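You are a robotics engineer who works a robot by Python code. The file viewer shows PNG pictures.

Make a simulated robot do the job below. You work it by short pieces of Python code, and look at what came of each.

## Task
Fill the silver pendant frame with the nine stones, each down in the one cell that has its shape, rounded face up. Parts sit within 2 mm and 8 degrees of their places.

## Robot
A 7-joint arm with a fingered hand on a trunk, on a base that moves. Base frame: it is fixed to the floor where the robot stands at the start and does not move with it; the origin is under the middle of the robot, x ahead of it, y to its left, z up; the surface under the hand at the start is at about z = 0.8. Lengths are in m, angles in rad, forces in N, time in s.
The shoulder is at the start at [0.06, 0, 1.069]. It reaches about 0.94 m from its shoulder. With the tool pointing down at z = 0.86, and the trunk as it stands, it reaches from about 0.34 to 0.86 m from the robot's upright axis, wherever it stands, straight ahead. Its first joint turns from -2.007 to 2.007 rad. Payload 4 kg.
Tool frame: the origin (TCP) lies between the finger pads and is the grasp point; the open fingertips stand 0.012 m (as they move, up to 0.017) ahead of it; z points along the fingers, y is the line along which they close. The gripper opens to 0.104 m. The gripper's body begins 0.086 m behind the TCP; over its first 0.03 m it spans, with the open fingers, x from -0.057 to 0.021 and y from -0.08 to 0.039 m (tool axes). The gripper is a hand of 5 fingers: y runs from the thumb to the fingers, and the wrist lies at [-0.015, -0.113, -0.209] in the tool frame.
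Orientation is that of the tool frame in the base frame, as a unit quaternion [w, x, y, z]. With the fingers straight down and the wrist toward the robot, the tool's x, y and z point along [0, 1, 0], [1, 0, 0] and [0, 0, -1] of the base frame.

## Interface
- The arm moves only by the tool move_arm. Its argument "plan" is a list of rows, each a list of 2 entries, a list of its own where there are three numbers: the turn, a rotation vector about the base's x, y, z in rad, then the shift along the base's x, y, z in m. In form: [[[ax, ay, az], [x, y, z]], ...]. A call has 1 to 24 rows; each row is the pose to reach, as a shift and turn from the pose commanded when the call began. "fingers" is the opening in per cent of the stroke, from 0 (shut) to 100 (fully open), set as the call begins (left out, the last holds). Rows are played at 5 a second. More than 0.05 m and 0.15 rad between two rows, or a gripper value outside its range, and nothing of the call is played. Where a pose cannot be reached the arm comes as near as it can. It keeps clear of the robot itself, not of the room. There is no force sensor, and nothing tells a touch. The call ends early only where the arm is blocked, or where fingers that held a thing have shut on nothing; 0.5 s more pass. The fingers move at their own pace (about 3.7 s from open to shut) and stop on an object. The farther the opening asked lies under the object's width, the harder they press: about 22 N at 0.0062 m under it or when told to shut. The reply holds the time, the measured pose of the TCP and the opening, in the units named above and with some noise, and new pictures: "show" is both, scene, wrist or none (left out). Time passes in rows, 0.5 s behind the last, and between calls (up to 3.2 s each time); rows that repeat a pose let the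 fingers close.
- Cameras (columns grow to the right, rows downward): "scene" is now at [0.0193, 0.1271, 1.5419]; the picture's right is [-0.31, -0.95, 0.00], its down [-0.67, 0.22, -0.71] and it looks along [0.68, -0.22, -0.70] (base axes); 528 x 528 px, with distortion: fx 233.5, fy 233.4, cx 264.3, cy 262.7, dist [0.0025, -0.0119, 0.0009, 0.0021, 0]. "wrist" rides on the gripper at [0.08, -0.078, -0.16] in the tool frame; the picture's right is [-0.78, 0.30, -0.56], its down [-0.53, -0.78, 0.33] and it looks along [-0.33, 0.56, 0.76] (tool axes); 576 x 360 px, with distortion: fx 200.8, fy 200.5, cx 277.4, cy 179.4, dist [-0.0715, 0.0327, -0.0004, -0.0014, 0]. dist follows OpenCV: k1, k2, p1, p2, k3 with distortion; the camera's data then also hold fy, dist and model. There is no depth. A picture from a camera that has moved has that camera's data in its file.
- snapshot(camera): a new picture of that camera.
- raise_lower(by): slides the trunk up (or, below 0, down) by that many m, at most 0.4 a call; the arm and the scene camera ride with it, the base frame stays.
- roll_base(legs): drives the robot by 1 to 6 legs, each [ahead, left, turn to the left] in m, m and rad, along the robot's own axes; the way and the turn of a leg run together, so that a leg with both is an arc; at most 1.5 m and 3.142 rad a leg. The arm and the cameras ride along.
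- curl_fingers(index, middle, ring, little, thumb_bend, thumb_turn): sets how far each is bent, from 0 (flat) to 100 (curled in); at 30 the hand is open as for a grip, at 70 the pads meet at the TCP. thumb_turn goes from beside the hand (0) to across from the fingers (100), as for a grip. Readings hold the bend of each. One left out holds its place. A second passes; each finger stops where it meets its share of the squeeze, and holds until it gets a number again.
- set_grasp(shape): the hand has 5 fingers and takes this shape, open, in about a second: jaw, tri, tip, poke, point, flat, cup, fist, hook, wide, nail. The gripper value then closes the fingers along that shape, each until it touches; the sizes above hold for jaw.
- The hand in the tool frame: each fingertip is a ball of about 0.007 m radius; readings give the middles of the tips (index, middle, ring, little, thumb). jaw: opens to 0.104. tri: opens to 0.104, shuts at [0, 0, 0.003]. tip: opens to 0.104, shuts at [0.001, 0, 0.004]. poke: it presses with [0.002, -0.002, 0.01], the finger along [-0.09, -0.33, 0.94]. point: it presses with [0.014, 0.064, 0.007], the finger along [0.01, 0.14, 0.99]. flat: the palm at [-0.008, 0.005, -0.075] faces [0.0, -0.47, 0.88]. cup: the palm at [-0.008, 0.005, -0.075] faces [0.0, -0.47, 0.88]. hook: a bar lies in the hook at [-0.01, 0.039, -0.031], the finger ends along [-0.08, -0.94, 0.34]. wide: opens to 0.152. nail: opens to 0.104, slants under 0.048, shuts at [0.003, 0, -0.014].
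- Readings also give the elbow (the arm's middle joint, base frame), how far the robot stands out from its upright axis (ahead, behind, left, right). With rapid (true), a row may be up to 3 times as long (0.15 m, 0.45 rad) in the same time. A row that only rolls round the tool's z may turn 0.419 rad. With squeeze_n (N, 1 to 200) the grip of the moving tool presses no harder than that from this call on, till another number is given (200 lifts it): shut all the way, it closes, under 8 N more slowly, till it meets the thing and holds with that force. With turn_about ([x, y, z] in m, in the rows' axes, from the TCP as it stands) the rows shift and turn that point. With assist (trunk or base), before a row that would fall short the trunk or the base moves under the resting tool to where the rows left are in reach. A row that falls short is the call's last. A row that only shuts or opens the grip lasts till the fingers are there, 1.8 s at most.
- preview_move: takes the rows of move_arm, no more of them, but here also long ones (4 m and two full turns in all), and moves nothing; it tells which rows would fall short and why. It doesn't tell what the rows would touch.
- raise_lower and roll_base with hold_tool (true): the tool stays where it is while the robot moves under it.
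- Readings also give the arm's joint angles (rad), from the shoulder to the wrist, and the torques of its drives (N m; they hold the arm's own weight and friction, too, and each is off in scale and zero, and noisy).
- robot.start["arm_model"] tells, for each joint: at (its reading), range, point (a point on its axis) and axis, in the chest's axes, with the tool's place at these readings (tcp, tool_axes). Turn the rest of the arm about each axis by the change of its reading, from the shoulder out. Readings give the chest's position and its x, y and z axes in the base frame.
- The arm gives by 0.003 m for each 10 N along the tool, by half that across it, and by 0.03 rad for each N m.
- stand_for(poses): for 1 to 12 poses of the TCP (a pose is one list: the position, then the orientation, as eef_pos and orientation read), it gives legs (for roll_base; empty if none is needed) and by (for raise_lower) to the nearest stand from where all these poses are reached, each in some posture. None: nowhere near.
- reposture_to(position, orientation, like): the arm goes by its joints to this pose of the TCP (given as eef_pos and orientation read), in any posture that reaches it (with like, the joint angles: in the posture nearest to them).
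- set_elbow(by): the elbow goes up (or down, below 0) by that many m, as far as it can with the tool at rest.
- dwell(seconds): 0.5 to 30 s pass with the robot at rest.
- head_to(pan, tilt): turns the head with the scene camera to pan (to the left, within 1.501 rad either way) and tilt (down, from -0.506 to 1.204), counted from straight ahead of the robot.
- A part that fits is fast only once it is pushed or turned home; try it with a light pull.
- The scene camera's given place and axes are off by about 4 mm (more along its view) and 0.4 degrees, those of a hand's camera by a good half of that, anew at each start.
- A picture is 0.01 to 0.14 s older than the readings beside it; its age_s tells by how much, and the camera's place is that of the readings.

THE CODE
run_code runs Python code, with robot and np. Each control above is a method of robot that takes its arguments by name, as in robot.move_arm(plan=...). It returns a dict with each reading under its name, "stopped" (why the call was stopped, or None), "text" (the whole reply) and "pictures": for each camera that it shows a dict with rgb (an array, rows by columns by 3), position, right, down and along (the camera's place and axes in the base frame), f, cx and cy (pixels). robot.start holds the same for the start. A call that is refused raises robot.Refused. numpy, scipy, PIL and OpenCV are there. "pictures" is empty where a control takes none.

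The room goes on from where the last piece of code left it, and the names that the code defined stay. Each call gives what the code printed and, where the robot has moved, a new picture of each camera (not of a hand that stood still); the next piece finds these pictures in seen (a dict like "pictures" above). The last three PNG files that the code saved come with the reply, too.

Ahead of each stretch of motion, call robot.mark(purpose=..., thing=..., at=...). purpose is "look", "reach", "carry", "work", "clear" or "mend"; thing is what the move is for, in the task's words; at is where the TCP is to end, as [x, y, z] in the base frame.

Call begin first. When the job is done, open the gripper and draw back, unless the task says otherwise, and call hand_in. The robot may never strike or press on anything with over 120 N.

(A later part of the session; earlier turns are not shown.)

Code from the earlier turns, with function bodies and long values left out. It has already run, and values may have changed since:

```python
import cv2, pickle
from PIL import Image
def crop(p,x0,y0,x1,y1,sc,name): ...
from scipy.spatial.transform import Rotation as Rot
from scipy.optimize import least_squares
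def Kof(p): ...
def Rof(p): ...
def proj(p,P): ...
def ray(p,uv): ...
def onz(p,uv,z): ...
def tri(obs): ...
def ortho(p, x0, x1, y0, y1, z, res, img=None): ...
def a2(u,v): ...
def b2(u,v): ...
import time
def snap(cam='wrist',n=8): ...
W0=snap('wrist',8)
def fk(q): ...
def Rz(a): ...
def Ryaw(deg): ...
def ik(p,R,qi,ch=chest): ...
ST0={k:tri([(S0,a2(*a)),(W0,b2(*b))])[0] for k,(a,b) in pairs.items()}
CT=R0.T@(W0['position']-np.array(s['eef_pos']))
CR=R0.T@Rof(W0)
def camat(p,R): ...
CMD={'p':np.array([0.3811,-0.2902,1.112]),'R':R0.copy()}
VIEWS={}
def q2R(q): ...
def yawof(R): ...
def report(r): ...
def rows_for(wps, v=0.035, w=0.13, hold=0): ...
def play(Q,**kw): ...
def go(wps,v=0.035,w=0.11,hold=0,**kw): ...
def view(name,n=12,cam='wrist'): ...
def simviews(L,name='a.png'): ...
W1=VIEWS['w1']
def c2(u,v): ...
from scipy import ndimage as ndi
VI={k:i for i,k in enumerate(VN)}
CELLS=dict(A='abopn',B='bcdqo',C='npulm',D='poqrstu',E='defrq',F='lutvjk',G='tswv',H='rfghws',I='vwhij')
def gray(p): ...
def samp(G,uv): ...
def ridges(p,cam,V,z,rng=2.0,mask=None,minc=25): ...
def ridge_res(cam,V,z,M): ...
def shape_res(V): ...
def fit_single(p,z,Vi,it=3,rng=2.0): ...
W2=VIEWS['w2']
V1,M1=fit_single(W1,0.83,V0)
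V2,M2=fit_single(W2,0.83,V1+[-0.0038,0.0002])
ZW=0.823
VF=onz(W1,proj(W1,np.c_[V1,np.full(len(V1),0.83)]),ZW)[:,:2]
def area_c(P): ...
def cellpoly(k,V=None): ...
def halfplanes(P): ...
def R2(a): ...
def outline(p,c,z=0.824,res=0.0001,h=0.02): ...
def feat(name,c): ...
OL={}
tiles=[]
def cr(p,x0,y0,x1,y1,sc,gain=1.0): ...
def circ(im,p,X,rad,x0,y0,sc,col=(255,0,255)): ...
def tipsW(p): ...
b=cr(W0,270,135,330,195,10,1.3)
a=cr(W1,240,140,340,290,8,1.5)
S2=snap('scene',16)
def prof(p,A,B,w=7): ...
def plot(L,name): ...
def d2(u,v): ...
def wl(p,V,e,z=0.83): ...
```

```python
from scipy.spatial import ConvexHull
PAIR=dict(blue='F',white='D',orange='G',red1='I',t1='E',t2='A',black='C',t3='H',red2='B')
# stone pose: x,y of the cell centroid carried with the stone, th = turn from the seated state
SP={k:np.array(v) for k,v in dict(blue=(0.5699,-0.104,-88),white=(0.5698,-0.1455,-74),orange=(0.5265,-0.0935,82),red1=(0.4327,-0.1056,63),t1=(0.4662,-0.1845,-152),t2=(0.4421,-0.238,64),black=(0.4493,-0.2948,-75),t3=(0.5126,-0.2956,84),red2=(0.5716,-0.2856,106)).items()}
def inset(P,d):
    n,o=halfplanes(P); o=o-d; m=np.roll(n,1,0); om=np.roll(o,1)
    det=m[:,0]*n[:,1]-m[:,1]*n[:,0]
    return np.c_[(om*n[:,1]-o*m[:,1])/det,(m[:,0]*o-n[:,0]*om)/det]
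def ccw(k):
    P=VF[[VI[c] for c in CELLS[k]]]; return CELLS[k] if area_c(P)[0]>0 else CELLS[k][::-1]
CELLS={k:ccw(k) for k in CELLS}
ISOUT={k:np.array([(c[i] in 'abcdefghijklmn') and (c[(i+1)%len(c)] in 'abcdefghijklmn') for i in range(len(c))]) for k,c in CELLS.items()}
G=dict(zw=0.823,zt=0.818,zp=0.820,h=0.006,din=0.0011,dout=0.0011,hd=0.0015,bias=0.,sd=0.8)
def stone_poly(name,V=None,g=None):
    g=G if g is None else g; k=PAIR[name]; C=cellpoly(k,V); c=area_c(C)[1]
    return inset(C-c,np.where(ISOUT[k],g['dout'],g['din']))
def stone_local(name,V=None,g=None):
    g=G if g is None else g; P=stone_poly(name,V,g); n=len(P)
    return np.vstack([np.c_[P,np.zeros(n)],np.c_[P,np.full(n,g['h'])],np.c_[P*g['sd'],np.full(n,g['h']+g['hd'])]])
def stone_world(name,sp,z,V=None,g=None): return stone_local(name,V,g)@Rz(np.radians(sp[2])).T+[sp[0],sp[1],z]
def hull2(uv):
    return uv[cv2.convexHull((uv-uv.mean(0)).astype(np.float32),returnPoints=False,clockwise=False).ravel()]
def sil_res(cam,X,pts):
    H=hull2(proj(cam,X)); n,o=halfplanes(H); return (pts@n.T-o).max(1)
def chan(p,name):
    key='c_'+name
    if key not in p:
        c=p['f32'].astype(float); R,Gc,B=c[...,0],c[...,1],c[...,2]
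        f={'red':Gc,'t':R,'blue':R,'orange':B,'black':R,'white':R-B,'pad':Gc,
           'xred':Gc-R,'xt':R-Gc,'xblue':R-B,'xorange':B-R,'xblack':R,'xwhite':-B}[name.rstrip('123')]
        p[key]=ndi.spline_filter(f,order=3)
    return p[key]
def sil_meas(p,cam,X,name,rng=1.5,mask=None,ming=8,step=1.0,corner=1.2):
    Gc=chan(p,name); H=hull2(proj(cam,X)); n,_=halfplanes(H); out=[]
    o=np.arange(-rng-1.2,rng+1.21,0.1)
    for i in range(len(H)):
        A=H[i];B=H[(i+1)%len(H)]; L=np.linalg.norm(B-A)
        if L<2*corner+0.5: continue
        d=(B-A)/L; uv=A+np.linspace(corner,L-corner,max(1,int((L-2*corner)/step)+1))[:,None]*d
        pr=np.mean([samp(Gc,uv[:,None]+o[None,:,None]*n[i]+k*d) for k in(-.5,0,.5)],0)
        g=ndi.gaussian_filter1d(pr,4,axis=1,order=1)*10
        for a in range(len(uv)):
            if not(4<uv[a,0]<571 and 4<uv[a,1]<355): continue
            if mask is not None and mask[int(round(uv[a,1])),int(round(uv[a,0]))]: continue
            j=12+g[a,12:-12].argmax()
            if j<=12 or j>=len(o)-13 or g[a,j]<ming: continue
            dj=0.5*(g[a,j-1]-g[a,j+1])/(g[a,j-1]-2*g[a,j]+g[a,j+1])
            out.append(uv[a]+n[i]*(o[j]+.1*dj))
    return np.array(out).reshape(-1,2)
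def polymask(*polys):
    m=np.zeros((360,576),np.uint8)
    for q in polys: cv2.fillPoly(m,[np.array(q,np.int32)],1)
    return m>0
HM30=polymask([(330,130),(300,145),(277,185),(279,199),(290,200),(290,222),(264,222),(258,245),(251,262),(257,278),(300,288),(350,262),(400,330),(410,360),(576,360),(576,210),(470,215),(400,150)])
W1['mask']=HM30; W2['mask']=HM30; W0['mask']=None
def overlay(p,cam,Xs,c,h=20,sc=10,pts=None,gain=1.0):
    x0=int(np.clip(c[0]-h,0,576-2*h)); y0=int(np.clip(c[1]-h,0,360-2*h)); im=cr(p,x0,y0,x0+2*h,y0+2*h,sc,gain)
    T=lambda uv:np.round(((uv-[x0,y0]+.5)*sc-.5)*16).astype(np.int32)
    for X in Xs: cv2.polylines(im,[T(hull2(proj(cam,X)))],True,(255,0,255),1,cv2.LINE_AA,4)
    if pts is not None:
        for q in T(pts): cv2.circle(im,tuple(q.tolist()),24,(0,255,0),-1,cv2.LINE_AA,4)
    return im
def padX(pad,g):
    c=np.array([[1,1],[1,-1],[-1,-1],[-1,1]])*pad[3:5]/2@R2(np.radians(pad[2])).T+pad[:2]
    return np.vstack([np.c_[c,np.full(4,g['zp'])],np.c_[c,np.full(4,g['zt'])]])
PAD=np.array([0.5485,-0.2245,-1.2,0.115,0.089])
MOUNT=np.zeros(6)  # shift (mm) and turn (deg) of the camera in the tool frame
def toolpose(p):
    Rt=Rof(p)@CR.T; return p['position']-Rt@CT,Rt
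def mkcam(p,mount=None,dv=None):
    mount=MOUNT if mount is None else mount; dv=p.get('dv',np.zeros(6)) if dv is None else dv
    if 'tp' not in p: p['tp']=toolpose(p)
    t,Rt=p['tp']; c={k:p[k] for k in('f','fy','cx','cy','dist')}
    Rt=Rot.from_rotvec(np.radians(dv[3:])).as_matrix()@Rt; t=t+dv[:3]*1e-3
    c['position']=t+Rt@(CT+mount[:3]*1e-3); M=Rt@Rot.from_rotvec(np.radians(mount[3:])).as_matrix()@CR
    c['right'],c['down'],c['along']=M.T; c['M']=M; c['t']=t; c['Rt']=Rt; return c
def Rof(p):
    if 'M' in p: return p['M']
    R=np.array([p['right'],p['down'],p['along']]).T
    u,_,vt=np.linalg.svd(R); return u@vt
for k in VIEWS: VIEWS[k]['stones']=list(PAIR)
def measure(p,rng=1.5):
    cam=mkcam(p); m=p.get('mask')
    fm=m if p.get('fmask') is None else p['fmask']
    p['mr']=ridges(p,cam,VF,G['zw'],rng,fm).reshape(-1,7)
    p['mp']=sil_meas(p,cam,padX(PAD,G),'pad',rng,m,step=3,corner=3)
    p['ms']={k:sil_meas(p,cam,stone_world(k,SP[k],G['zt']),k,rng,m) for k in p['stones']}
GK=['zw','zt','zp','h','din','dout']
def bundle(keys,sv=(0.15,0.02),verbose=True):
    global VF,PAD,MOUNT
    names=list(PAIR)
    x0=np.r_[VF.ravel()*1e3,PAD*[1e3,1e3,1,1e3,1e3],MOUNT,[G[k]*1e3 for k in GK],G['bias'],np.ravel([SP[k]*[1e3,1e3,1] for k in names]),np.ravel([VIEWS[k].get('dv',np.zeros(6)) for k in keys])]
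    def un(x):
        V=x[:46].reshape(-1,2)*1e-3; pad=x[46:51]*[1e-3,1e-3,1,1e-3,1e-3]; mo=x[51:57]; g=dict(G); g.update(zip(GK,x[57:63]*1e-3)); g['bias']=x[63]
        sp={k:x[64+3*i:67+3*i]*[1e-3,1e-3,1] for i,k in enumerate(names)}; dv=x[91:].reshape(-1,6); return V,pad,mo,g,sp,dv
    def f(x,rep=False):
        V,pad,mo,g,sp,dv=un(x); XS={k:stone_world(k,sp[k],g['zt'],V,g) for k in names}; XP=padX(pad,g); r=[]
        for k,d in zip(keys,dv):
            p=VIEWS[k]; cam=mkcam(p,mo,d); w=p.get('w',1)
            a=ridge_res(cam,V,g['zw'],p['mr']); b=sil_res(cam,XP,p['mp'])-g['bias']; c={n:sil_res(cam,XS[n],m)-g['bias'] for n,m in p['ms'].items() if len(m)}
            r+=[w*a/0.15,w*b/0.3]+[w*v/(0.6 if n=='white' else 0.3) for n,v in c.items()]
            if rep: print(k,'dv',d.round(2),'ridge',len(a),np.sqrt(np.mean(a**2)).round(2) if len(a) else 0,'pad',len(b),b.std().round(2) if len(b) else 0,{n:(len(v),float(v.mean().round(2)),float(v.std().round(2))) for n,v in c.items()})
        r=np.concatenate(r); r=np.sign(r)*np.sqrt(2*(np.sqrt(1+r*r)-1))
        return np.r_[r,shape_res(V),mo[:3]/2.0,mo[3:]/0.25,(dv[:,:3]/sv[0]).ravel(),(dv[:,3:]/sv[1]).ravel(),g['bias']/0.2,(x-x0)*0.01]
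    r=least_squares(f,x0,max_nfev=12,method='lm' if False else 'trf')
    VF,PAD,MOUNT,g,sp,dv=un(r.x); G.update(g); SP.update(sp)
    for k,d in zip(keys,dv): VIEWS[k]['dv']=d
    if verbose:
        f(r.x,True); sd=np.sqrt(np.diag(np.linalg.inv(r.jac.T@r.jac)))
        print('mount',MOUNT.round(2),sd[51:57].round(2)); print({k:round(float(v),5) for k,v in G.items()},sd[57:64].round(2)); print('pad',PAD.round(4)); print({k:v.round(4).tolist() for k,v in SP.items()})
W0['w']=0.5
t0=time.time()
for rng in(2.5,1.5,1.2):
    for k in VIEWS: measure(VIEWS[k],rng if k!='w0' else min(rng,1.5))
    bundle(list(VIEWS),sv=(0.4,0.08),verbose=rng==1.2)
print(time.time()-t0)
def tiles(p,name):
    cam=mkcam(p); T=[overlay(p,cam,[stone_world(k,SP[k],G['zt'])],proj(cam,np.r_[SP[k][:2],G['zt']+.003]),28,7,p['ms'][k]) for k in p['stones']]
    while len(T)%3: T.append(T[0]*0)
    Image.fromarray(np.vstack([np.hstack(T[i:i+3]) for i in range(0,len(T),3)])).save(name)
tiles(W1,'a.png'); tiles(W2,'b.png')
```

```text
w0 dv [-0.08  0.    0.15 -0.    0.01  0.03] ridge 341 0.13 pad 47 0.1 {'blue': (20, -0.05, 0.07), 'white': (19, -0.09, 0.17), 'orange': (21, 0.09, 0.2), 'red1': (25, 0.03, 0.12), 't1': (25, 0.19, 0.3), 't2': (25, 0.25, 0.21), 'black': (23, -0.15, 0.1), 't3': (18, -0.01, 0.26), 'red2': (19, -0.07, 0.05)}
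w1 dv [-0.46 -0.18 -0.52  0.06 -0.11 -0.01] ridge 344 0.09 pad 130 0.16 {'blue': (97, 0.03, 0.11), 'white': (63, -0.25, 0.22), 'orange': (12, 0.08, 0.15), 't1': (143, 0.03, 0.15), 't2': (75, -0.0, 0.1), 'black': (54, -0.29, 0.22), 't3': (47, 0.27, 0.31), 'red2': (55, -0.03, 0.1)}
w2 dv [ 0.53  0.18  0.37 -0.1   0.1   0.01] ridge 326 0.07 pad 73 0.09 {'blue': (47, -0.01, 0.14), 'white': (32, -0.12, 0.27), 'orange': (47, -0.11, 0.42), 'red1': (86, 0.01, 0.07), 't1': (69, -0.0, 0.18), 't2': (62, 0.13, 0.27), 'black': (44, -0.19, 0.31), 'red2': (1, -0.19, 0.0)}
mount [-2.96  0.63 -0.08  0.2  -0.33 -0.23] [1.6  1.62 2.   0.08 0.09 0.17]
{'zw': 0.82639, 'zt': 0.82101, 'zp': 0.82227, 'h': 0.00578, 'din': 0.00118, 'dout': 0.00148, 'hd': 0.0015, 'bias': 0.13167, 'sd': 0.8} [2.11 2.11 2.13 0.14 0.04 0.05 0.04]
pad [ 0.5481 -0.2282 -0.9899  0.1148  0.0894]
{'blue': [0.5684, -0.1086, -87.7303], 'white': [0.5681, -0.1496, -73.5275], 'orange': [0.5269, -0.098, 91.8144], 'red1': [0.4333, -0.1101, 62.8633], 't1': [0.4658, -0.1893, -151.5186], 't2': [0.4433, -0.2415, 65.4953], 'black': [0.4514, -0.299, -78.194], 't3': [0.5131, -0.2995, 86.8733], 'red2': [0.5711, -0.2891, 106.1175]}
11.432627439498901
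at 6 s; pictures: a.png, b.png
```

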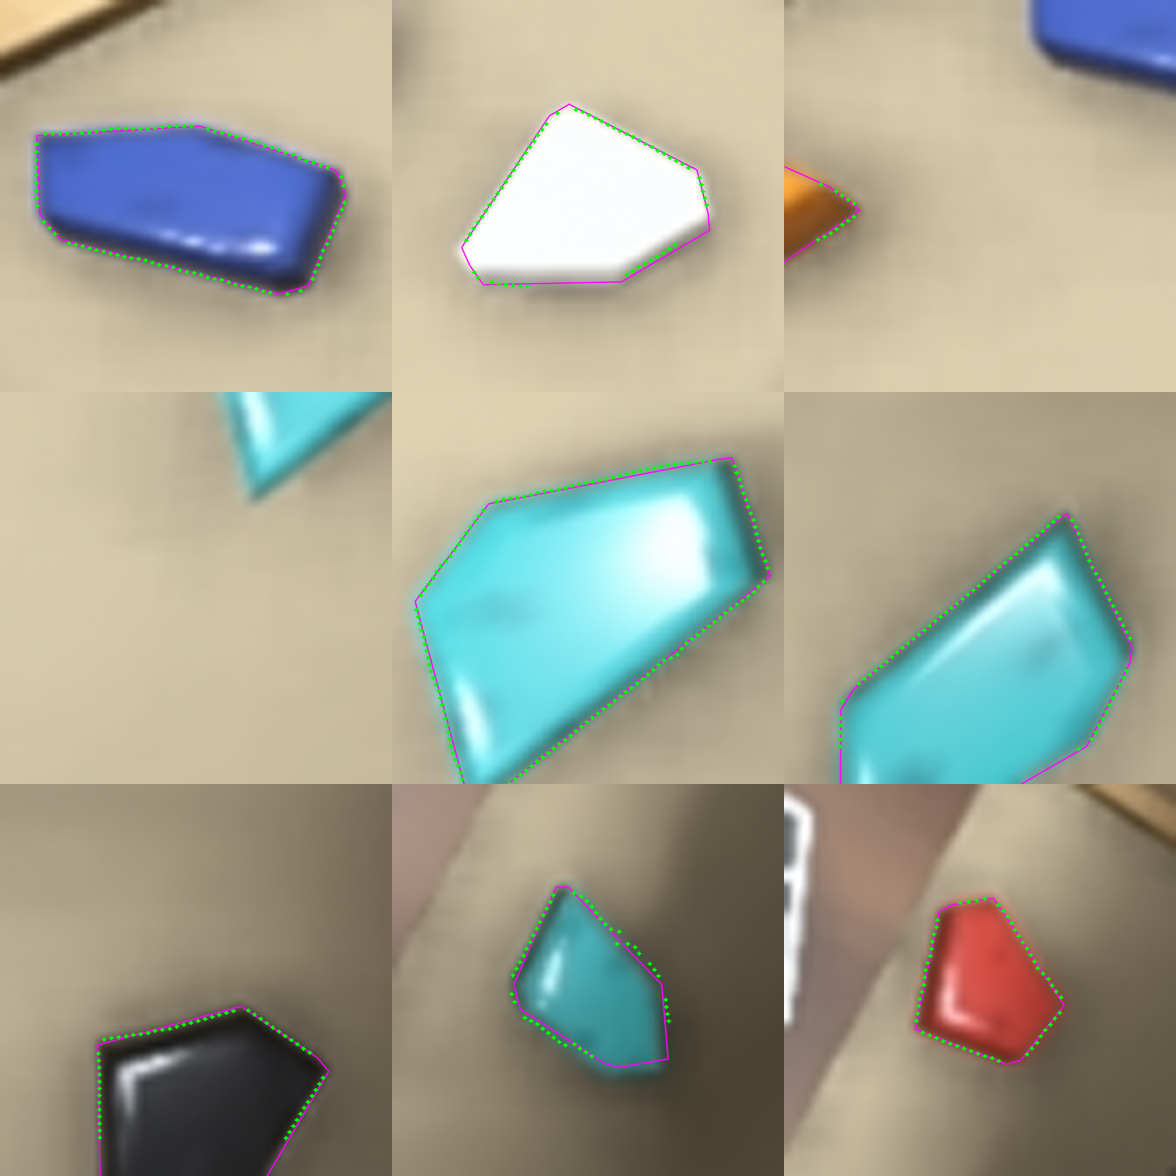

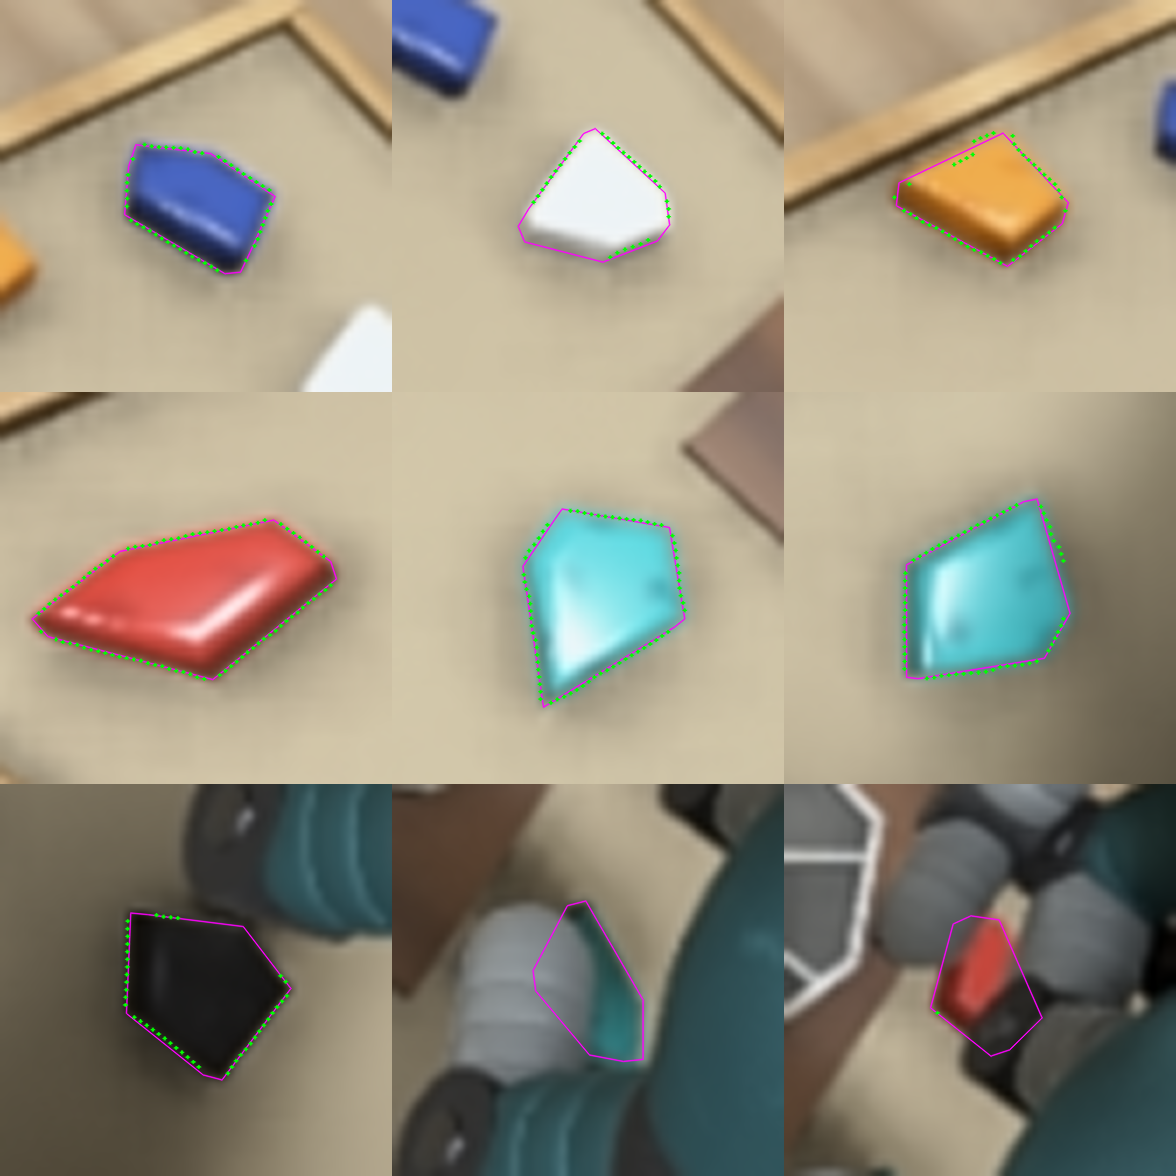

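```python
def nearest(P,q):
    A=P;B=np.roll(P,-1,0); d=B-A; t=np.clip(((q-A)*d).sum(1)/(d*d).sum(1),0,1); C=A+t[:,None]*d; D=np.linalg.norm(C-q,axis=1); i=D.argmin()
    L=np.linalg.norm(d[i]); return D[i],C[i],min(t[i],1-t[i])*L,i
def touch(P,o,u,r):
    lo,hi=0.006,0.04; n,off=halfplanes(P)
    for _ in range(16):
        m=(lo+hi)/2; q=o+m*u
        if (n@q-off).max()<0 or nearest(P,q)[0]<r: lo=m
        else: hi=m
    q=o+m*u; D,c,mg,i=nearest(P,q); return q,c,(q-c)/D,mg,i
def grasp_eval(name,phi,off,r=0.0068):
    P=stone_poly(name); u=np.array([np.cos(np.radians(phi)),np.sin(np.radians(phi))]); o=off*np.array([-u[1],u[0]])
    q1,c1,n1,m1,i1=touch(P,o,u,r); q2,c2,n2,m2,i2=touch(P,o,-u,r)
    l=(c1-c2)/np.linalg.norm(c1-c2); ang=np.degrees(np.arccos(min(1,n1@l,-n2@l)))
    return dict(phi=phi,off=off,q1=q1,q2=q2,c1=c1,c2=c2,ang=ang,mg=min(m1,m2),e=(i1,i2),ecc=abs(c1[0]*l[1]-c1[1]*l[0]),w=np.linalg.norm(q1-q2)-2*r)
CC={k:area_c(cellpoly(k))[1] for k in CELLS}
gx,gy=np.meshgrid(np.arange(0.48,0.61,0.0004),np.arange(-0.29,-0.165,0.0004),indexing='ij'); GP=np.stack([gx,gy],-1)
def sdf(P,Q): n,o=halfplanes(P); return (Q@n.T-o).max(-1)
HW=np.full(gx.shape,-0.004)
for k in CELLS: HW[np.abs(sdf(cellpoly(k),GP))<0.0008]=0
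HS={}
for nme,k in PAIR.items():
    d=-sdf(stone_poly(nme)+CC[k],GP); HS[k]=np.where(d>0,0.003+0.002*(1-np.exp(-np.maximum(d,0)/0.0015)),-0.01)
def low(H,q,r=0.0073):
    d2_=((GP-q)**2).sum(-1); m=d2_<r*r
    return (H[m]+np.sqrt(r*r-d2_[m])-r).max()
CAND={}
for nme,k in PAIR.items():
    best={}
    for phi in range(0,180,4):
        for off in np.arange(-0.005,0.0051,0.001):
            g=grasp_eval(nme,phi,off)
            if g['mg']<0.0012 or g['ang']>33: continue
            g['cost']=g['ang']+g['ecc']*1e3*2+max(0,0.0035-g['mg'])*1e3*5
            l=g['c1']-g['c2']; g['cost']+=0.3*abs((np.degrees(np.arctan2(l[1],l[0]))-phi+90)%180-90)
            e=tuple(sorted(g['e']))
            if e not in best or g['cost']<best[e]['cost']: best[e]=g
    CAND[nme]=sorted(best.values(),key=lambda g:g['cost'])
    for g in CAND[nme]:
        u=(g['q1']-g['q2']); u/=np.linalg.norm(u); qs=[g['q1']+CC[k],g['q2']+CC[k],g['q1']+CC[k]+u*.002,g['q2']+CC[k]-u*.002]
        g['hw']=max(low(HW,q) for q in qs); g['hn']={j:max(low(HS[j],q) for q in qs) for j in CELLS if j!=k}
        print(nme,k,'phi',g['phi'],'off',round(g['off']*1e3),'ang',round(g['ang']),'mg',round(g['mg']*1e3,1),'ecc',round(g['ecc']*1e3,1),'w',round(g['w']*1e3,1),'wall',round(g['hw']*1e3,1),{j:round(float(v)*1e3,1) for j,v in g['hn'].items() if v>-0.001})
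im=np.full((1100,1000,3),255,np.uint8); T=lambda P:np.round(np.c_[(-0.178-np.atleast_2d(P)[:,1])*1e4,(0.598-np.atleast_2d(P)[:,0])*1e4]).astype(np.int32)
cols=[(0,0,255),(130,130,130),(255,140,0),(255,0,0),(0,190,190),(0,150,60),(0,0,0),(150,0,200),(200,0,100)]
for (nme,k),col in zip(PAIR.items(),cols):
    cv2.polylines(im,[T(cellpoly(k))],True,(200,200,200),10); cv2.polylines(im,[T(stone_poly(nme)+CC[k])],True,col,2)
    cv2.putText(im,k+' '+nme,tuple((T(CC[k])[0]+[-40,-20]).tolist()),0,0.6,col,2)
    for i,g in enumerate(CAND[nme][:3]): cv2.polylines(im,[T(np.array([g['c1'],g['c2']])+CC[k])],False,col,3-i if i<2 else 1)
Image.fromarray(im).save('a.png')
```

```text
blue F phi 104 off 0 ang 5 mg 3.3 ecc 0.2 w 17.0 wall -1.7 {'G': 5.0}
blue F phi 32 off -1 ang 11 mg 5.1 ecc 0.0 w 22.1 wall -0.8 {'C': 4.9, 'I': 4.8}
blue F phi 152 off -2 ang 12 mg 1.2 ecc 1.3 w 20.7 wall -0.5 {'C': 1.4, 'D': 4.8}
blue F phi 124 off 5 ang 20 mg 3.0 ecc 2.9 w 15.3 wall -1.7 {'G': 4.9}
blue F phi 172 off -5 ang 30 mg 2.7 ecc 1.6 w 18.5 wall -1.6 {'C': 4.9}
white D phi 164 off 2 ang 16 mg 6.2 ecc 0.4 w 18.0 wall -1.0 {'B': 5.0, 'F': 0.4, 'G': 4.9}
white D phi 96 off -2 ang 20 mg 5.4 ecc 0.1 w 20.7 wall -1.9 {'C': 5.0, 'E': 5.0}
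white D phi 16 off 4 ang 21 mg 3.3 ecc 2.0 w 19.9 wall -1.8 {'A': 5.0, 'G': 5.0}
white D phi 40 off -5 ang 11 mg 1.4 ecc 4.0 w 25.9 wall -1.9 {'A': 5.0, 'H': 5.0}
white D phi 64 off 4 ang 19 mg 1.4 ecc 2.2 w 24.2 wall -1.8 {'C': 5.0, 'H': 5.0}
white D phi 140 off -2 ang 20 mg 1.3 ecc 2.1 w 21.8 wall -1.3 {'B': 4.9, 'E': -0.2, 'F': 4.9, 'G': -0.6}
orange G phi 0 off 0 ang 5 mg 4.5 ecc 0.5 w 15.2 wall -1.9 {'D': 5.0, 'I': 5.0}
orange G phi 96 off 1 ang 11 mg 5.2 ecc 0.3 w 15.8 wall -1.9 {'F': 5.0, 'H': 5.0}
red1 I phi 36 off 3 ang 3 mg 2.4 ecc 2.8 w 14.0 wall -1.1 {'F': 4.9, 'G': 0.2}
red1 I phi 20 off -3 ang 16 mg 3.8 ecc 1.2 w 12.2 wall -1.6 {'F': -0.8, 'G': 4.9}
red1 I phi 128 off 4 ang 17 mg 3.5 ecc 2.6 w 18.1 wall -1.2 {'H': 4.8}
red1 I phi 164 off -5 ang 21 mg 3.8 ecc 2.6 w 12.6 wall -1.6 {'G': 4.9}
t1 E phi 112 off 0 ang 1 mg 5.4 ecc 0.0 w 19.1 wall -1.7 {'D': 5.0}
t1 E phi 60 off -1 ang 14 mg 3.7 ecc 0.6 w 20.3 wall -1.7 {'B': 4.9}
t1 E phi 24 off 3 ang 23 mg 4.2 ecc 0.6 w 20.1 wall -0.1 {'B': 5.0, 'H': 4.6}
t1 E phi 88 off 5 ang 27 mg 1.2 ecc 2.8 w 19.8 wall -1.6 {'D': 5.0}
t2 A phi 72 off -1 ang 9 mg 4.9 ecc 0.1 w 19.8 wall -1.6 {'B': 5.0}
t2 A phi 168 off -1 ang 11 mg 4.8 ecc 0.3 w 18.3 wall -1.9 {'C': 4.9}
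t2 A phi 16 off -4 ang 18 mg 2.9 ecc 2.2 w 19.0 wall -1.7 {'D': 5.0}
t2 A phi 48 off 5 ang 18 mg 2.9 ecc 2.9 w 19.7 wall -1.7 {'D': 4.9}
black C phi 72 off -3 ang 7 mg 3.3 ecc 2.3 w 18.5 wall -1.6 {'D': 5.0}
black C phi 92 off 3 ang 16 mg 4.0 ecc 1.4 w 17.6 wall -1.6 {'D': 5.0}
black C phi 0 off -3 ang 24 mg 5.1 ecc 0.4 w 22.4 wall -1.8 {'A': 4.9, 'F': 5.0}
black C phi 132 off -4 ang 28 mg 3.8 ecc 1.0 w 19.5 wall -1.7 {'A': 5.0}
black C phi 44 off 5 ang 22 mg 1.8 ecc 2.5 w 19.4 wall -0.7 {'F': 4.9, 'G': 1.0}
t3 H phi 80 off 1 ang 7 mg 6.8 ecc 0.3 w 13.6 wall -1.6 {'G': 4.9}
t3 H phi 16 off -2 ang 22 mg 2.0 ecc 0.2 w 19.9 wall -0.8 {'D': 0.8, 'E': 4.8}
t3 H phi 32 off 2 ang 20 mg 1.4 ecc 1.4 w 19.5 wall -1.1 {'D': 4.9, 'E': 0.1, 'G': -0.5}
t3 H phi 56 off -5 ang 21 mg 1.3 ecc 3.3 w 14.8 wall -1.2 {'D': 4.9, 'E': 0.0, 'G': -0.4}
red2 B phi 164 off -3 ang 15 mg 3.9 ecc 1.2 w 21.0 wall -1.9 {'D': 5.0}
red2 B phi 64 off 2 ang 19 mg 4.7 ecc 0.0 w 19.0 wall -1.0 {'A': 4.9, 'E': 4.9}
red2 B phi 24 off -3 ang 26 mg 4.9 ecc 0.3 w 17.8 wall -1.6 {'E': 5.0}
red2 B phi 96 off -5 ang 17 mg 2.6 ecc 3.1 w 22.5 wall -1.7 {'A': 5.0}
red2 B phi 128 off 5 ang 22 mg 3.6 ecc 2.9 w 24.6 wall -1.6 {'D': 5.0}
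at 6 s; pictures: a.png
```

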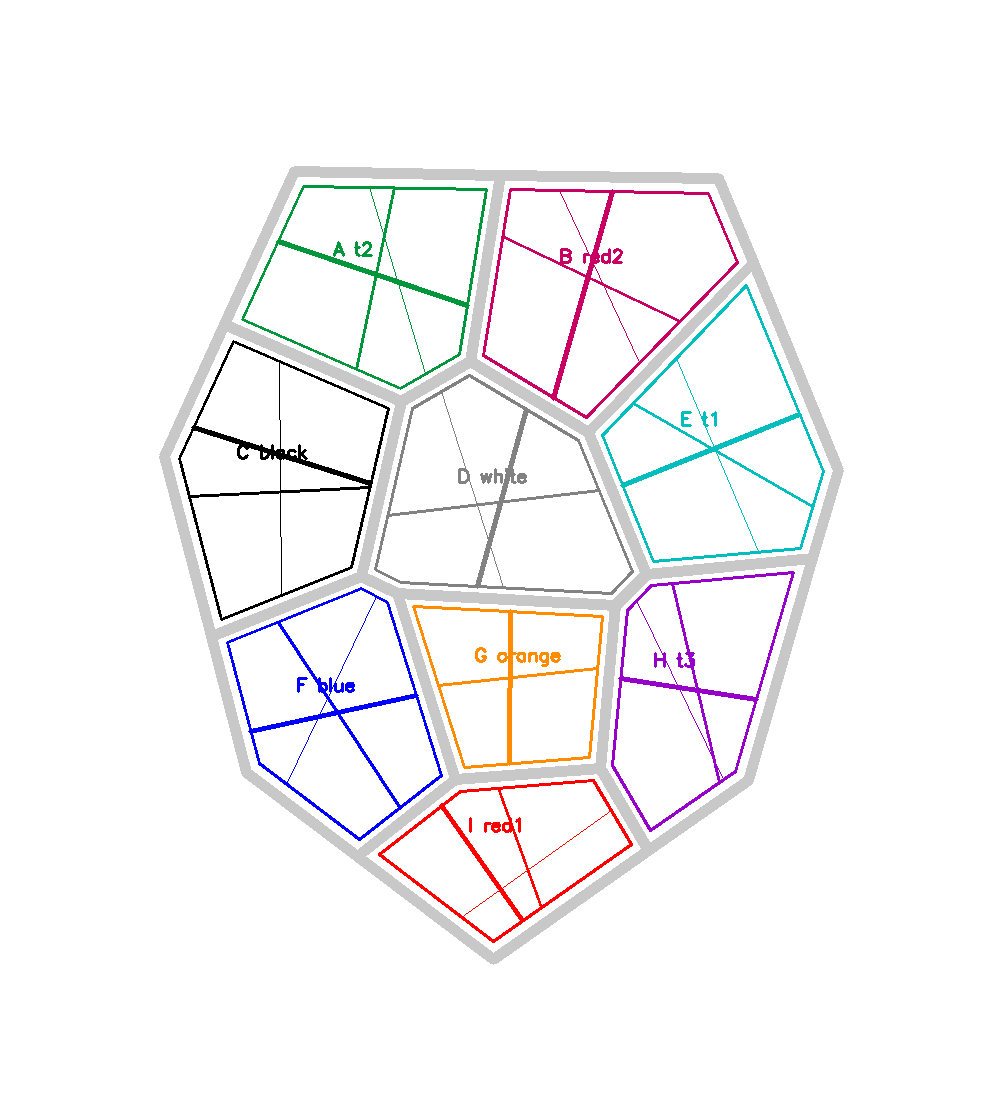

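```python
GR={k:CAND[k][0] for k in PAIR}
def pick_target(name):
    g=GR[name]; sp=SP[name]; m=(g['q1']+g['q2'])/2
    return sp[:2]+R2(np.radians(sp[2]))@m, g['phi']+sp[2]
xy,yaw=pick_target('t1'); print(xy,yaw)
robot.mark(purpose='reach',thing='turquoise stone for the right cell',at=[xy[0],xy[1],0.835])
r=robot.set_grasp(shape='tip'); report(r)
r=go([(xy[0],xy[1]+0.001,0.858,yaw)],v=0.015,w=0.08,fingers=27)
def vw(name,n=14,mask=None):
    p=view(name,n); p['tp']=toolpose(p); t,Rt=p['tp']; p['stones']=[k for k in PAIR if k not in MOVED]; p['mask']=mask
    print('settled err mm',np.round((t-CMD['p'])*1e3,2),'deg',np.round(np.degrees(Rot.from_matrix(Rt@CMD['R'].T).as_rotvec()),2)); return p
MOVED=[]
p=vw('w3'); cam=mkcam(p)
def tipsC(p,cam=None):
    cam=mkcam(p) if cam is None else cam; return cam['t']+np.array(p['read']['fingertips'])@cam['Rt'].T
a=cr(p,200,130,360,290,7,1.3); circ(a,cam,tipsC(p)[4],0.008,200,130,7); circ(a,cam,tipsC(p)[0],0.007,200,130,7)
Image.fromarray(a).save('a.png')
```

```text
[ 0.46655958 -0.18991086] -39.51863308240604
t 6.5 stopped None pos [0.497, -0.2513, 0.8732] err mm [ 2.  -1.3  1.2] rot err deg [-0.11  0.23  0.02] w 0.0921
  bend [31.0, 93.0, 95.0, 96.0, 34.0, 98.0] tips [[-0.0001, 0.058, 0.0023], [-0.0094, -0.0037, -0.0472], [-0.0254, -0.0068, -0.0565], [-0.035, -0.0086, -0.0615], [0.0008, -0.0575, 0.0019]] 
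  q [1.183, 0.737, 0.609, 1.794, 0.387, 0.353, -1.335] tau [0.2, -15.33, 3.16, -5.09, 0.35, -0.17, 0.08] chest [0.0003, -0.0011, 1.0696] base [-0.0001, -0.0015, 0.005]
t 9.3 stopped None pos [0.4685, -0.1875, 0.859] err mm [1.9 1.4 1. ] rot err deg [ 0.05 -0.1   0.09] w 0.0277
  bend [58.0, 93.0, 95.0, 96.0, 59.0, 100.0] tips [[0.0005, 0.0216, 0.0039], [-0.0094, -0.0037, -0.0472], [-0.0254, -0.0068, -0.0565], [-0.035, -0.0086, -0.0615], [0.0005, -0.0218, 0.0025]] 
  q [0.613, 0.51, 0.251, 2.147, 1.098, -0.309, -0.913] tau [0.11, -12.32, 0.49, -4.37, -0.1, -0.47, 0.06] chest [0.001, 0.0001, 1.0689] base [-0.0001, -0.0015, 0.005]
settled err mm [0.56 0.99 0.9 ] deg [ 0.02 -0.2   0.09]
at 9 s; pictures: scene, wrist, a.png
```

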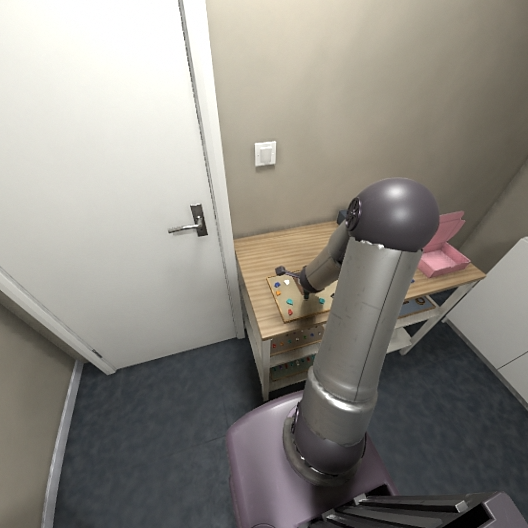

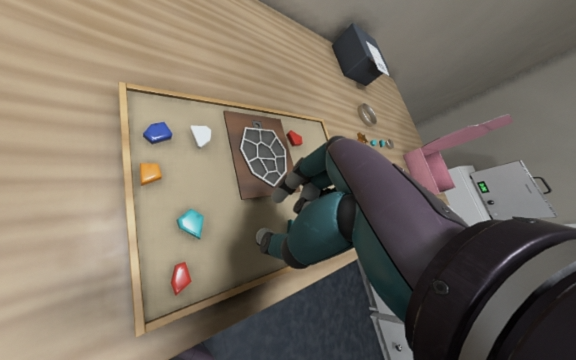

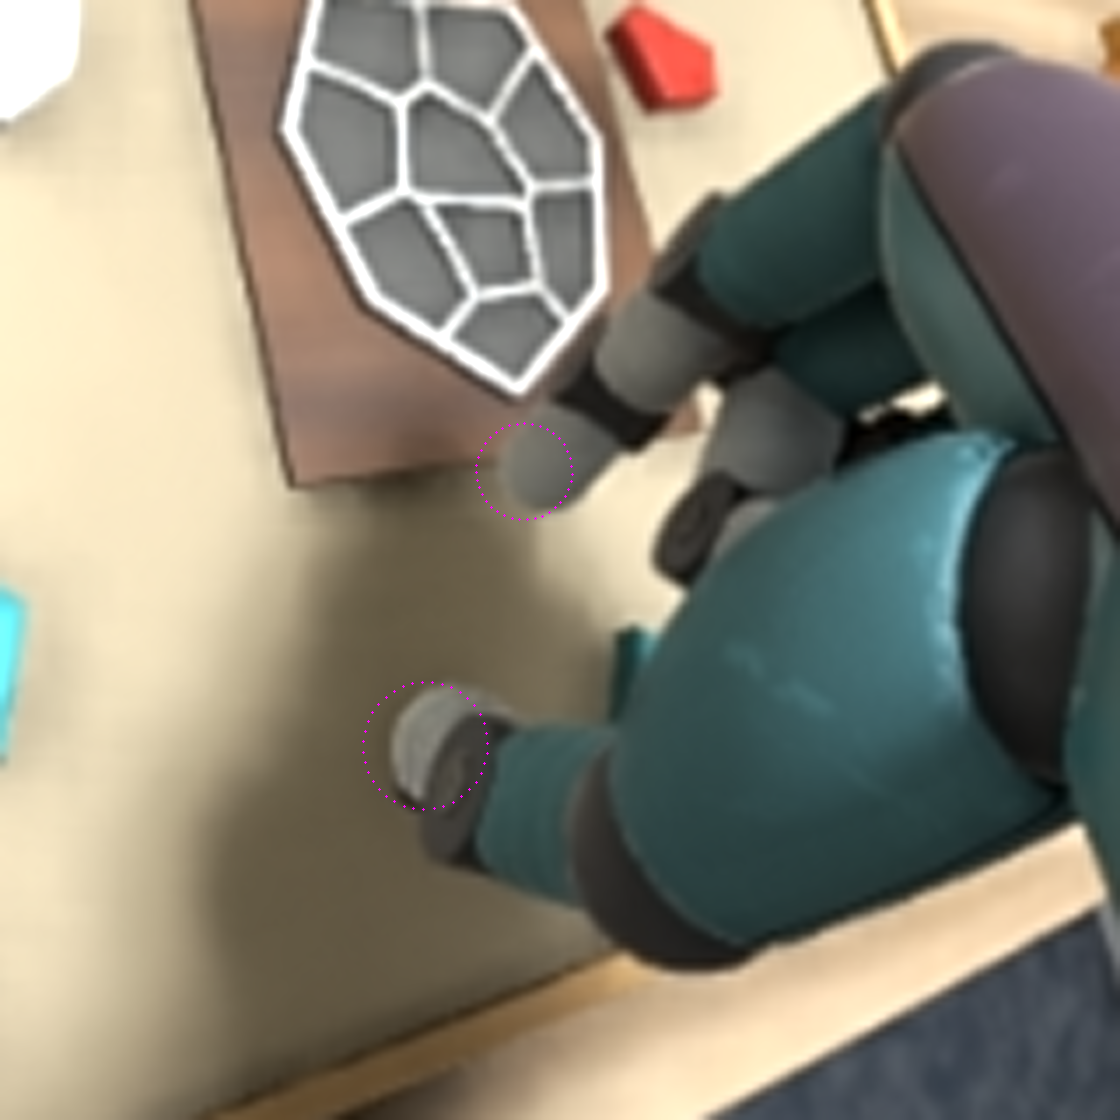

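```python
HMT=polymask([(335,132),(322,140),(297,156),(281,177),(268,190),(268,204),(290,206),(286,228),(258,225),(252,234),(256,254),(283,265),(300,273),(355,248),(400,330),(410,360),(576,360),(576,210),(470,215),(400,150)])
W3=VIEWS['w3']; W3['mask']=HMT; W3['stones']=['blue','white','orange','red1','t1','red2']
def locate(p,rngs=(3,2,1.2),sv=(2.,0.3),verbose=True):
    for rng in rngs:
        measure(p,rng); XS={k:stone_world(k,SP[k],G['zt']) for k in p['ms']}; XP=padX(PAD,G)
        def f(d):
            cam=mkcam(p,MOUNT,d)
            r=np.concatenate([ridge_res(cam,VF,G['zw'],p['mr'])/0.15,(sil_res(cam,XP,p['mp'])-G['bias'])/0.3]+[(sil_res(cam,XS[n],m)-G['bias'])/(0.6 if n=='white' else 0.3) for n,m in p['ms'].items() if len(m)])
            return np.r_[np.sign(r)*np.sqrt(np.log1p(r*r)),d[:3]/sv[0],d[3:]/sv[1]]
        r=least_squares(f,p.get('dv',np.zeros(6))); p['dv']=r.x
    a=ridge_res(mkcam(p),VF,G['zw'],p['mr'])
    if verbose: print('dv',r.x.round(2),'n',len(p['mr']),len(r.fun),'ridge',np.median(np.abs(a)).round(3) if len(a) else None,'cost',np.mean(r.fun**2).round(2))
locate(W3)
for it in range(2):
    for k in VIEWS: measure(VIEWS[k],1.2)
    bundle(list(VIEWS),sv=(3,0.5),verbose=it==1)
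def handeye(keys,src,tips=(),free_scale=True):
    # similarity from the fitted world to the base frame + mount
    C=[mkcam(VIEWS[k]) for k in keys]
    def tp(p):
        if src=='cam': return p['tp']
        if src=='read': return np.array(p['read']['eef_pos']),q2R(p['read']['orientation'])
        if src=='mix': return np.array(p['read']['eef_pos']),p['tp'][1]
        if src=='cmd': return p['cmd'][0],Ryaw(p['cmd'][1])
    c0=np.array([0.52,-0.22,0.82])
    def f(x,rep=False):
        Rw=Rot.from_rotvec(np.radians(x[3:6])).as_matrix(); out=[]
        for k,c in zip(keys,C):
            pos=c0+(1+x[6]/100)*Rw@(c['position']-c0)+x[:3]*1e-3; Rt=Rw@c['M']@CR.T@Rot.from_rotvec(np.radians(x[10:13])).as_matrix().T
            t=pos-Rt@(CT+x[7:10]*1e-3); a,B=tp(VIEWS[k]); e=np.r_[(t-a)*1e3,np.degrees(Rot.from_matrix(Rt@B.T).as_rotvec())]
            if rep: print('  ',k,e.round(2))
            out.append(e/[.3,.3,.3,.1,.1,.1])
        return np.r_[np.ravel(out),x[7:10]/2,x[10:13]/0.25,x[3:5]/0.1]
    r=least_squares(f,np.zeros(13)); print(src,'cost',round(r.cost,1),r.x.round(2)); f(r.x,True)
for src in('cam','read','mix','cmd'): handeye(list(VIEWS),src)
```

```text
dv [-1.68 -0.78  0.81  0.05  0.12  0.11] n 329 668 ridge 0.06 cost 0.35
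w0 dv [ 0.56  0.32  0.78 -0.11  0.21  0.03] ridge 341 0.12 pad 48 0.09 {'blue': (20, -0.05, 0.09), 'white': (19, -0.09, 0.22), 'orange': (21, 0.04, 0.19), 'red1': (25, 0.06, 0.11), 't1': (27, 0.22, 0.3), 't2': (25, 0.26, 0.21), 'black': (23, -0.14, 0.11), 't3': (17, -0.01, 0.21), 'red2': (18, -0.08, 0.05)}
w1 dv [-0.03 -0.59 -0.9  -0.13 -0.17 -0.07] ridge 344 0.09 pad 130 0.15 {'blue': (98, 0.01, 0.11), 'white': (63, -0.26, 0.28), 'orange': (12, 0.13, 0.25), 't1': (143, 0.03, 0.14), 't2': (76, 0.02, 0.11), 'black': (54, -0.32, 0.25), 't3': (48, 0.31, 0.32), 'red2': (55, -0.04, 0.12)}
w2 dv [ 1.66  0.38 -0.13 -0.3   0.15 -0.05] ridge 326 0.07 pad 73 0.09 {'blue': (48, -0.04, 0.12), 'white': (35, -0.14, 0.3), 'orange': (43, -0.04, 0.18), 'red1': (88, 0.03, 0.1), 't1': (69, 0.01, 0.19), 't2': (62, 0.15, 0.26), 'black': (45, -0.19, 0.26), 'red2': (1, -0.24, 0.0)}
w3 dv [-2.12 -0.15  0.29  0.03  0.28  0.06] ridge 328 0.08 pad 64 0.19 {'blue': (64, -0.08, 0.1), 'white': (35, 0.04, 0.32), 'orange': (65, 0.1, 0.29), 'red1': (72, -0.03, 0.09), 't1': (2, 0.38, 0.21), 'red2': (36, -0.04, 0.12)}
mount [-0.75  0.31 -0.02  0.11 -0.2   0.02] [1.83 1.85 2.   0.18 0.18 0.24]
{'zw': 0.82535, 'zt': 0.81967, 'zp': 0.82091, 'h': 0.00616, 'din': 0.00114, 'dout': 0.00162, 'hd': 0.0015, 'bias': 0.11602, 'sd': 0.8} [3.86 3.91 3.9  0.14 0.03 0.05 0.04]
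pad [ 0.5489 -0.2263 -1.2847  0.1153  0.0898]
{'blue': [0.5698, -0.1065, -87.4315], 'white': [0.5691, -0.1477, -73.942], 'orange': [0.5283, -0.0954, 91.3715], 'red1': [0.4343, -0.1075, 63.014], 't1': [0.4665, -0.1868, -151.4447], 't2': [0.4437, -0.2389, 65.563], 'black': [0.4516, -0.2967, -78.1221], 't3': [0.5134, -0.2976, 86.822], 'red2': [0.5716, -0.2874, 105.9874]}
cam cost 18.4 [ 1.21 -3.66  0.9  -0.05 -0.11  0.29 -0.19 -4.5   1.89 -0.12  0.11 -0.39
 -0.25]
   w0 [0.04 0.08 0.28 0.03 0.09 0.05]
   w1 [-0.43 -0.01 -0.6   0.01 -0.28 -0.05]
   w2 [ 0.44  0.   -0.02 -0.16  0.08 -0.03]
   w3 [-0.04 -0.07  0.34  0.13  0.04  0.08]
read cost 25.6 [ 3.26 -3.34  1.9  -0.02 -0.25  0.07 -0.34 -3.93  2.58 -0.01 -0.1  -0.3
 -0.02]
   w0 [ 0.47  0.3   0.15 -0.11  0.09 -0.02]
   w1 [ 0.38 -0.32 -0.43  0.02 -0.29  0.  ]
   w2 [-0.53 -0.01 -0.48 -0.07  0.05 -0.07]
   w3 [-0.31  0.03  0.76  0.19  0.03  0.09]
mix cost 27.4 [ 3.23 -3.33  1.83 -0.02 -0.24  0.06 -0.34 -3.83  2.79 -0.01 -0.01 -0.35
 -0.03]
   w0 [0.48 0.3  0.16 0.02 0.08 0.04]
   w1 [ 0.37 -0.33 -0.45 -0.   -0.3  -0.06]
   w2 [-0.54  0.   -0.48 -0.2   0.05 -0.04]
   w3 [-0.31  0.03  0.77  0.2   0.03  0.07]
cmd cost 23.4 [-1.28 -3.34 -0.63  0.04  0.01  0.19  0.01 -4.62 -0.22 -0.01  0.2  -0.3
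 -0.19]
   w0 [0.03 0.18 0.17 0.03 0.13 0.01]
   w1 [-0.18 -0.02 -0.19  0.17 -0.25  0.03]
   w2 [ 0.25 -0.14 -0.59 -0.36  0.05 -0.11]
   w3 [-0.1  -0.01  0.62  0.11 -0.05  0.12]
at 9 s; pictures: none, as the robot has not moved
```

```python
def arc_pts(p,c,r,a0,a1,dr=1.6):
    if 'rgbs' not in p: p['rgbs']=[ndi.spline_filter(p['f32'][...,k].astype(float),order=3) for k in range(3)]
    a=np.radians(np.arange(a0,a1,8)); d=np.c_[np.cos(a),-np.sin(a)]; o=np.arange(r-dr-1,r+dr+1,0.1)
    uv=np.array(c)+d[:,None]*o[None,:,None]
    g=sum(ndi.gaussian_filter1d(samp(Gc,uv),4,axis=1,order=1)**2 for Gc in p['rgbs'])
    j=10+g[:,10:-10].argmax(1); ok=(j>10)&(j<len(o)-11)
    return uv[np.arange(len(a)),j][ok]
TIPOBS=[('w1',0,arc_pts(W1,(287.5,189),6.6,170,350)),('w1',4,arc_pts(W1,(273.2,233.5),9,0,165)),
 ('w2',4,arc_pts(W2,(273.2,233.5),9,70,175)),
 ('w3',0,arc_pts(W3,(277.3,196.2),6.4,110,320)),('w3',4,arc_pts(W3,(264,236),8.6,70,235)),
 ('w0',4,arc_pts(W0,(249,280.5),9.8,110,235)),('w0',1,arc_pts(W0,(296,173),5.7,160,310)),('w0',2,arc_pts(W0,(309.3,179),5.8,130,300)),('w0',0,arc_pts(W0,(284.5,164.5),5.8,150,290))]
def tip_res(mo,rad):
    out=[]
    for k,i,pts in TIPOBS:
        p=VIEWS[k]; cam=mkcam(p,mo); X=tipsC(p,cam)[i]-cam['position']; d=ray(cam,pts)
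        out.append(np.linalg.norm(np.cross(d,X),axis=1)*1e3-rad[int(i==4)])
    return out
va=CR[:,2]
def mprior(mo): a=mo[:3]@va; return np.r_[(mo[:3]-a*va)/2.2,a/5,mo[3:]/0.25]
r=least_squares(lambda x:np.r_[np.concatenate(tip_res(x[:6],x[6:])[:-1])/0.4,mprior(x[:6]),(x[:2]-[-4.3,1.8])/0.8,(x[3:6]-[0.05,-0.35,-0.15])/0.1],np.r_[-4,2,4,0,-.3,0,6.5,7.5]); print(r.x.round(2))
for (k,i,_),e in zip(TIPOBS,tip_res(r.x[:6],r.x[6:])): print(k,i,len(e),e.mean().round(2),e.std().round(2))
T_=[]
for k,i,pts in TIPOBS:
    p=VIEWS[k]; cam=mkcam(p,r.x[:6]); c=proj(cam,tipsC(p,cam)[i]); im=overlay(p,cam,[],c,16,12,pts,1.3); circ(im,cam,tipsC(p,cam)[i],r.x[6+int(i==4)]*1e-3,int(c[0]-16),int(c[1]-16),12); T_.append(im)
Image.fromarray(np.vstack([np.hstack(T_[i:i+3]) for i in(0,3,6)])).save('a.png')
```

```text
[-2.79  2.5   7.38  0.29 -0.09  0.34  7.14  7.78]
w1 0 23 0.77 0.6
w1 4 20 0.17 0.28
w2 4 14 -0.02 0.38
w3 0 26 0.18 0.67
w3 4 21 0.03 0.3
w0 4 15 -0.25 0.53
w0 1 19 -0.33 0.17
w0 2 22 -0.74 0.41
w0 0 18 -1.0 0.45
at 9 s; pictures: a.png
```

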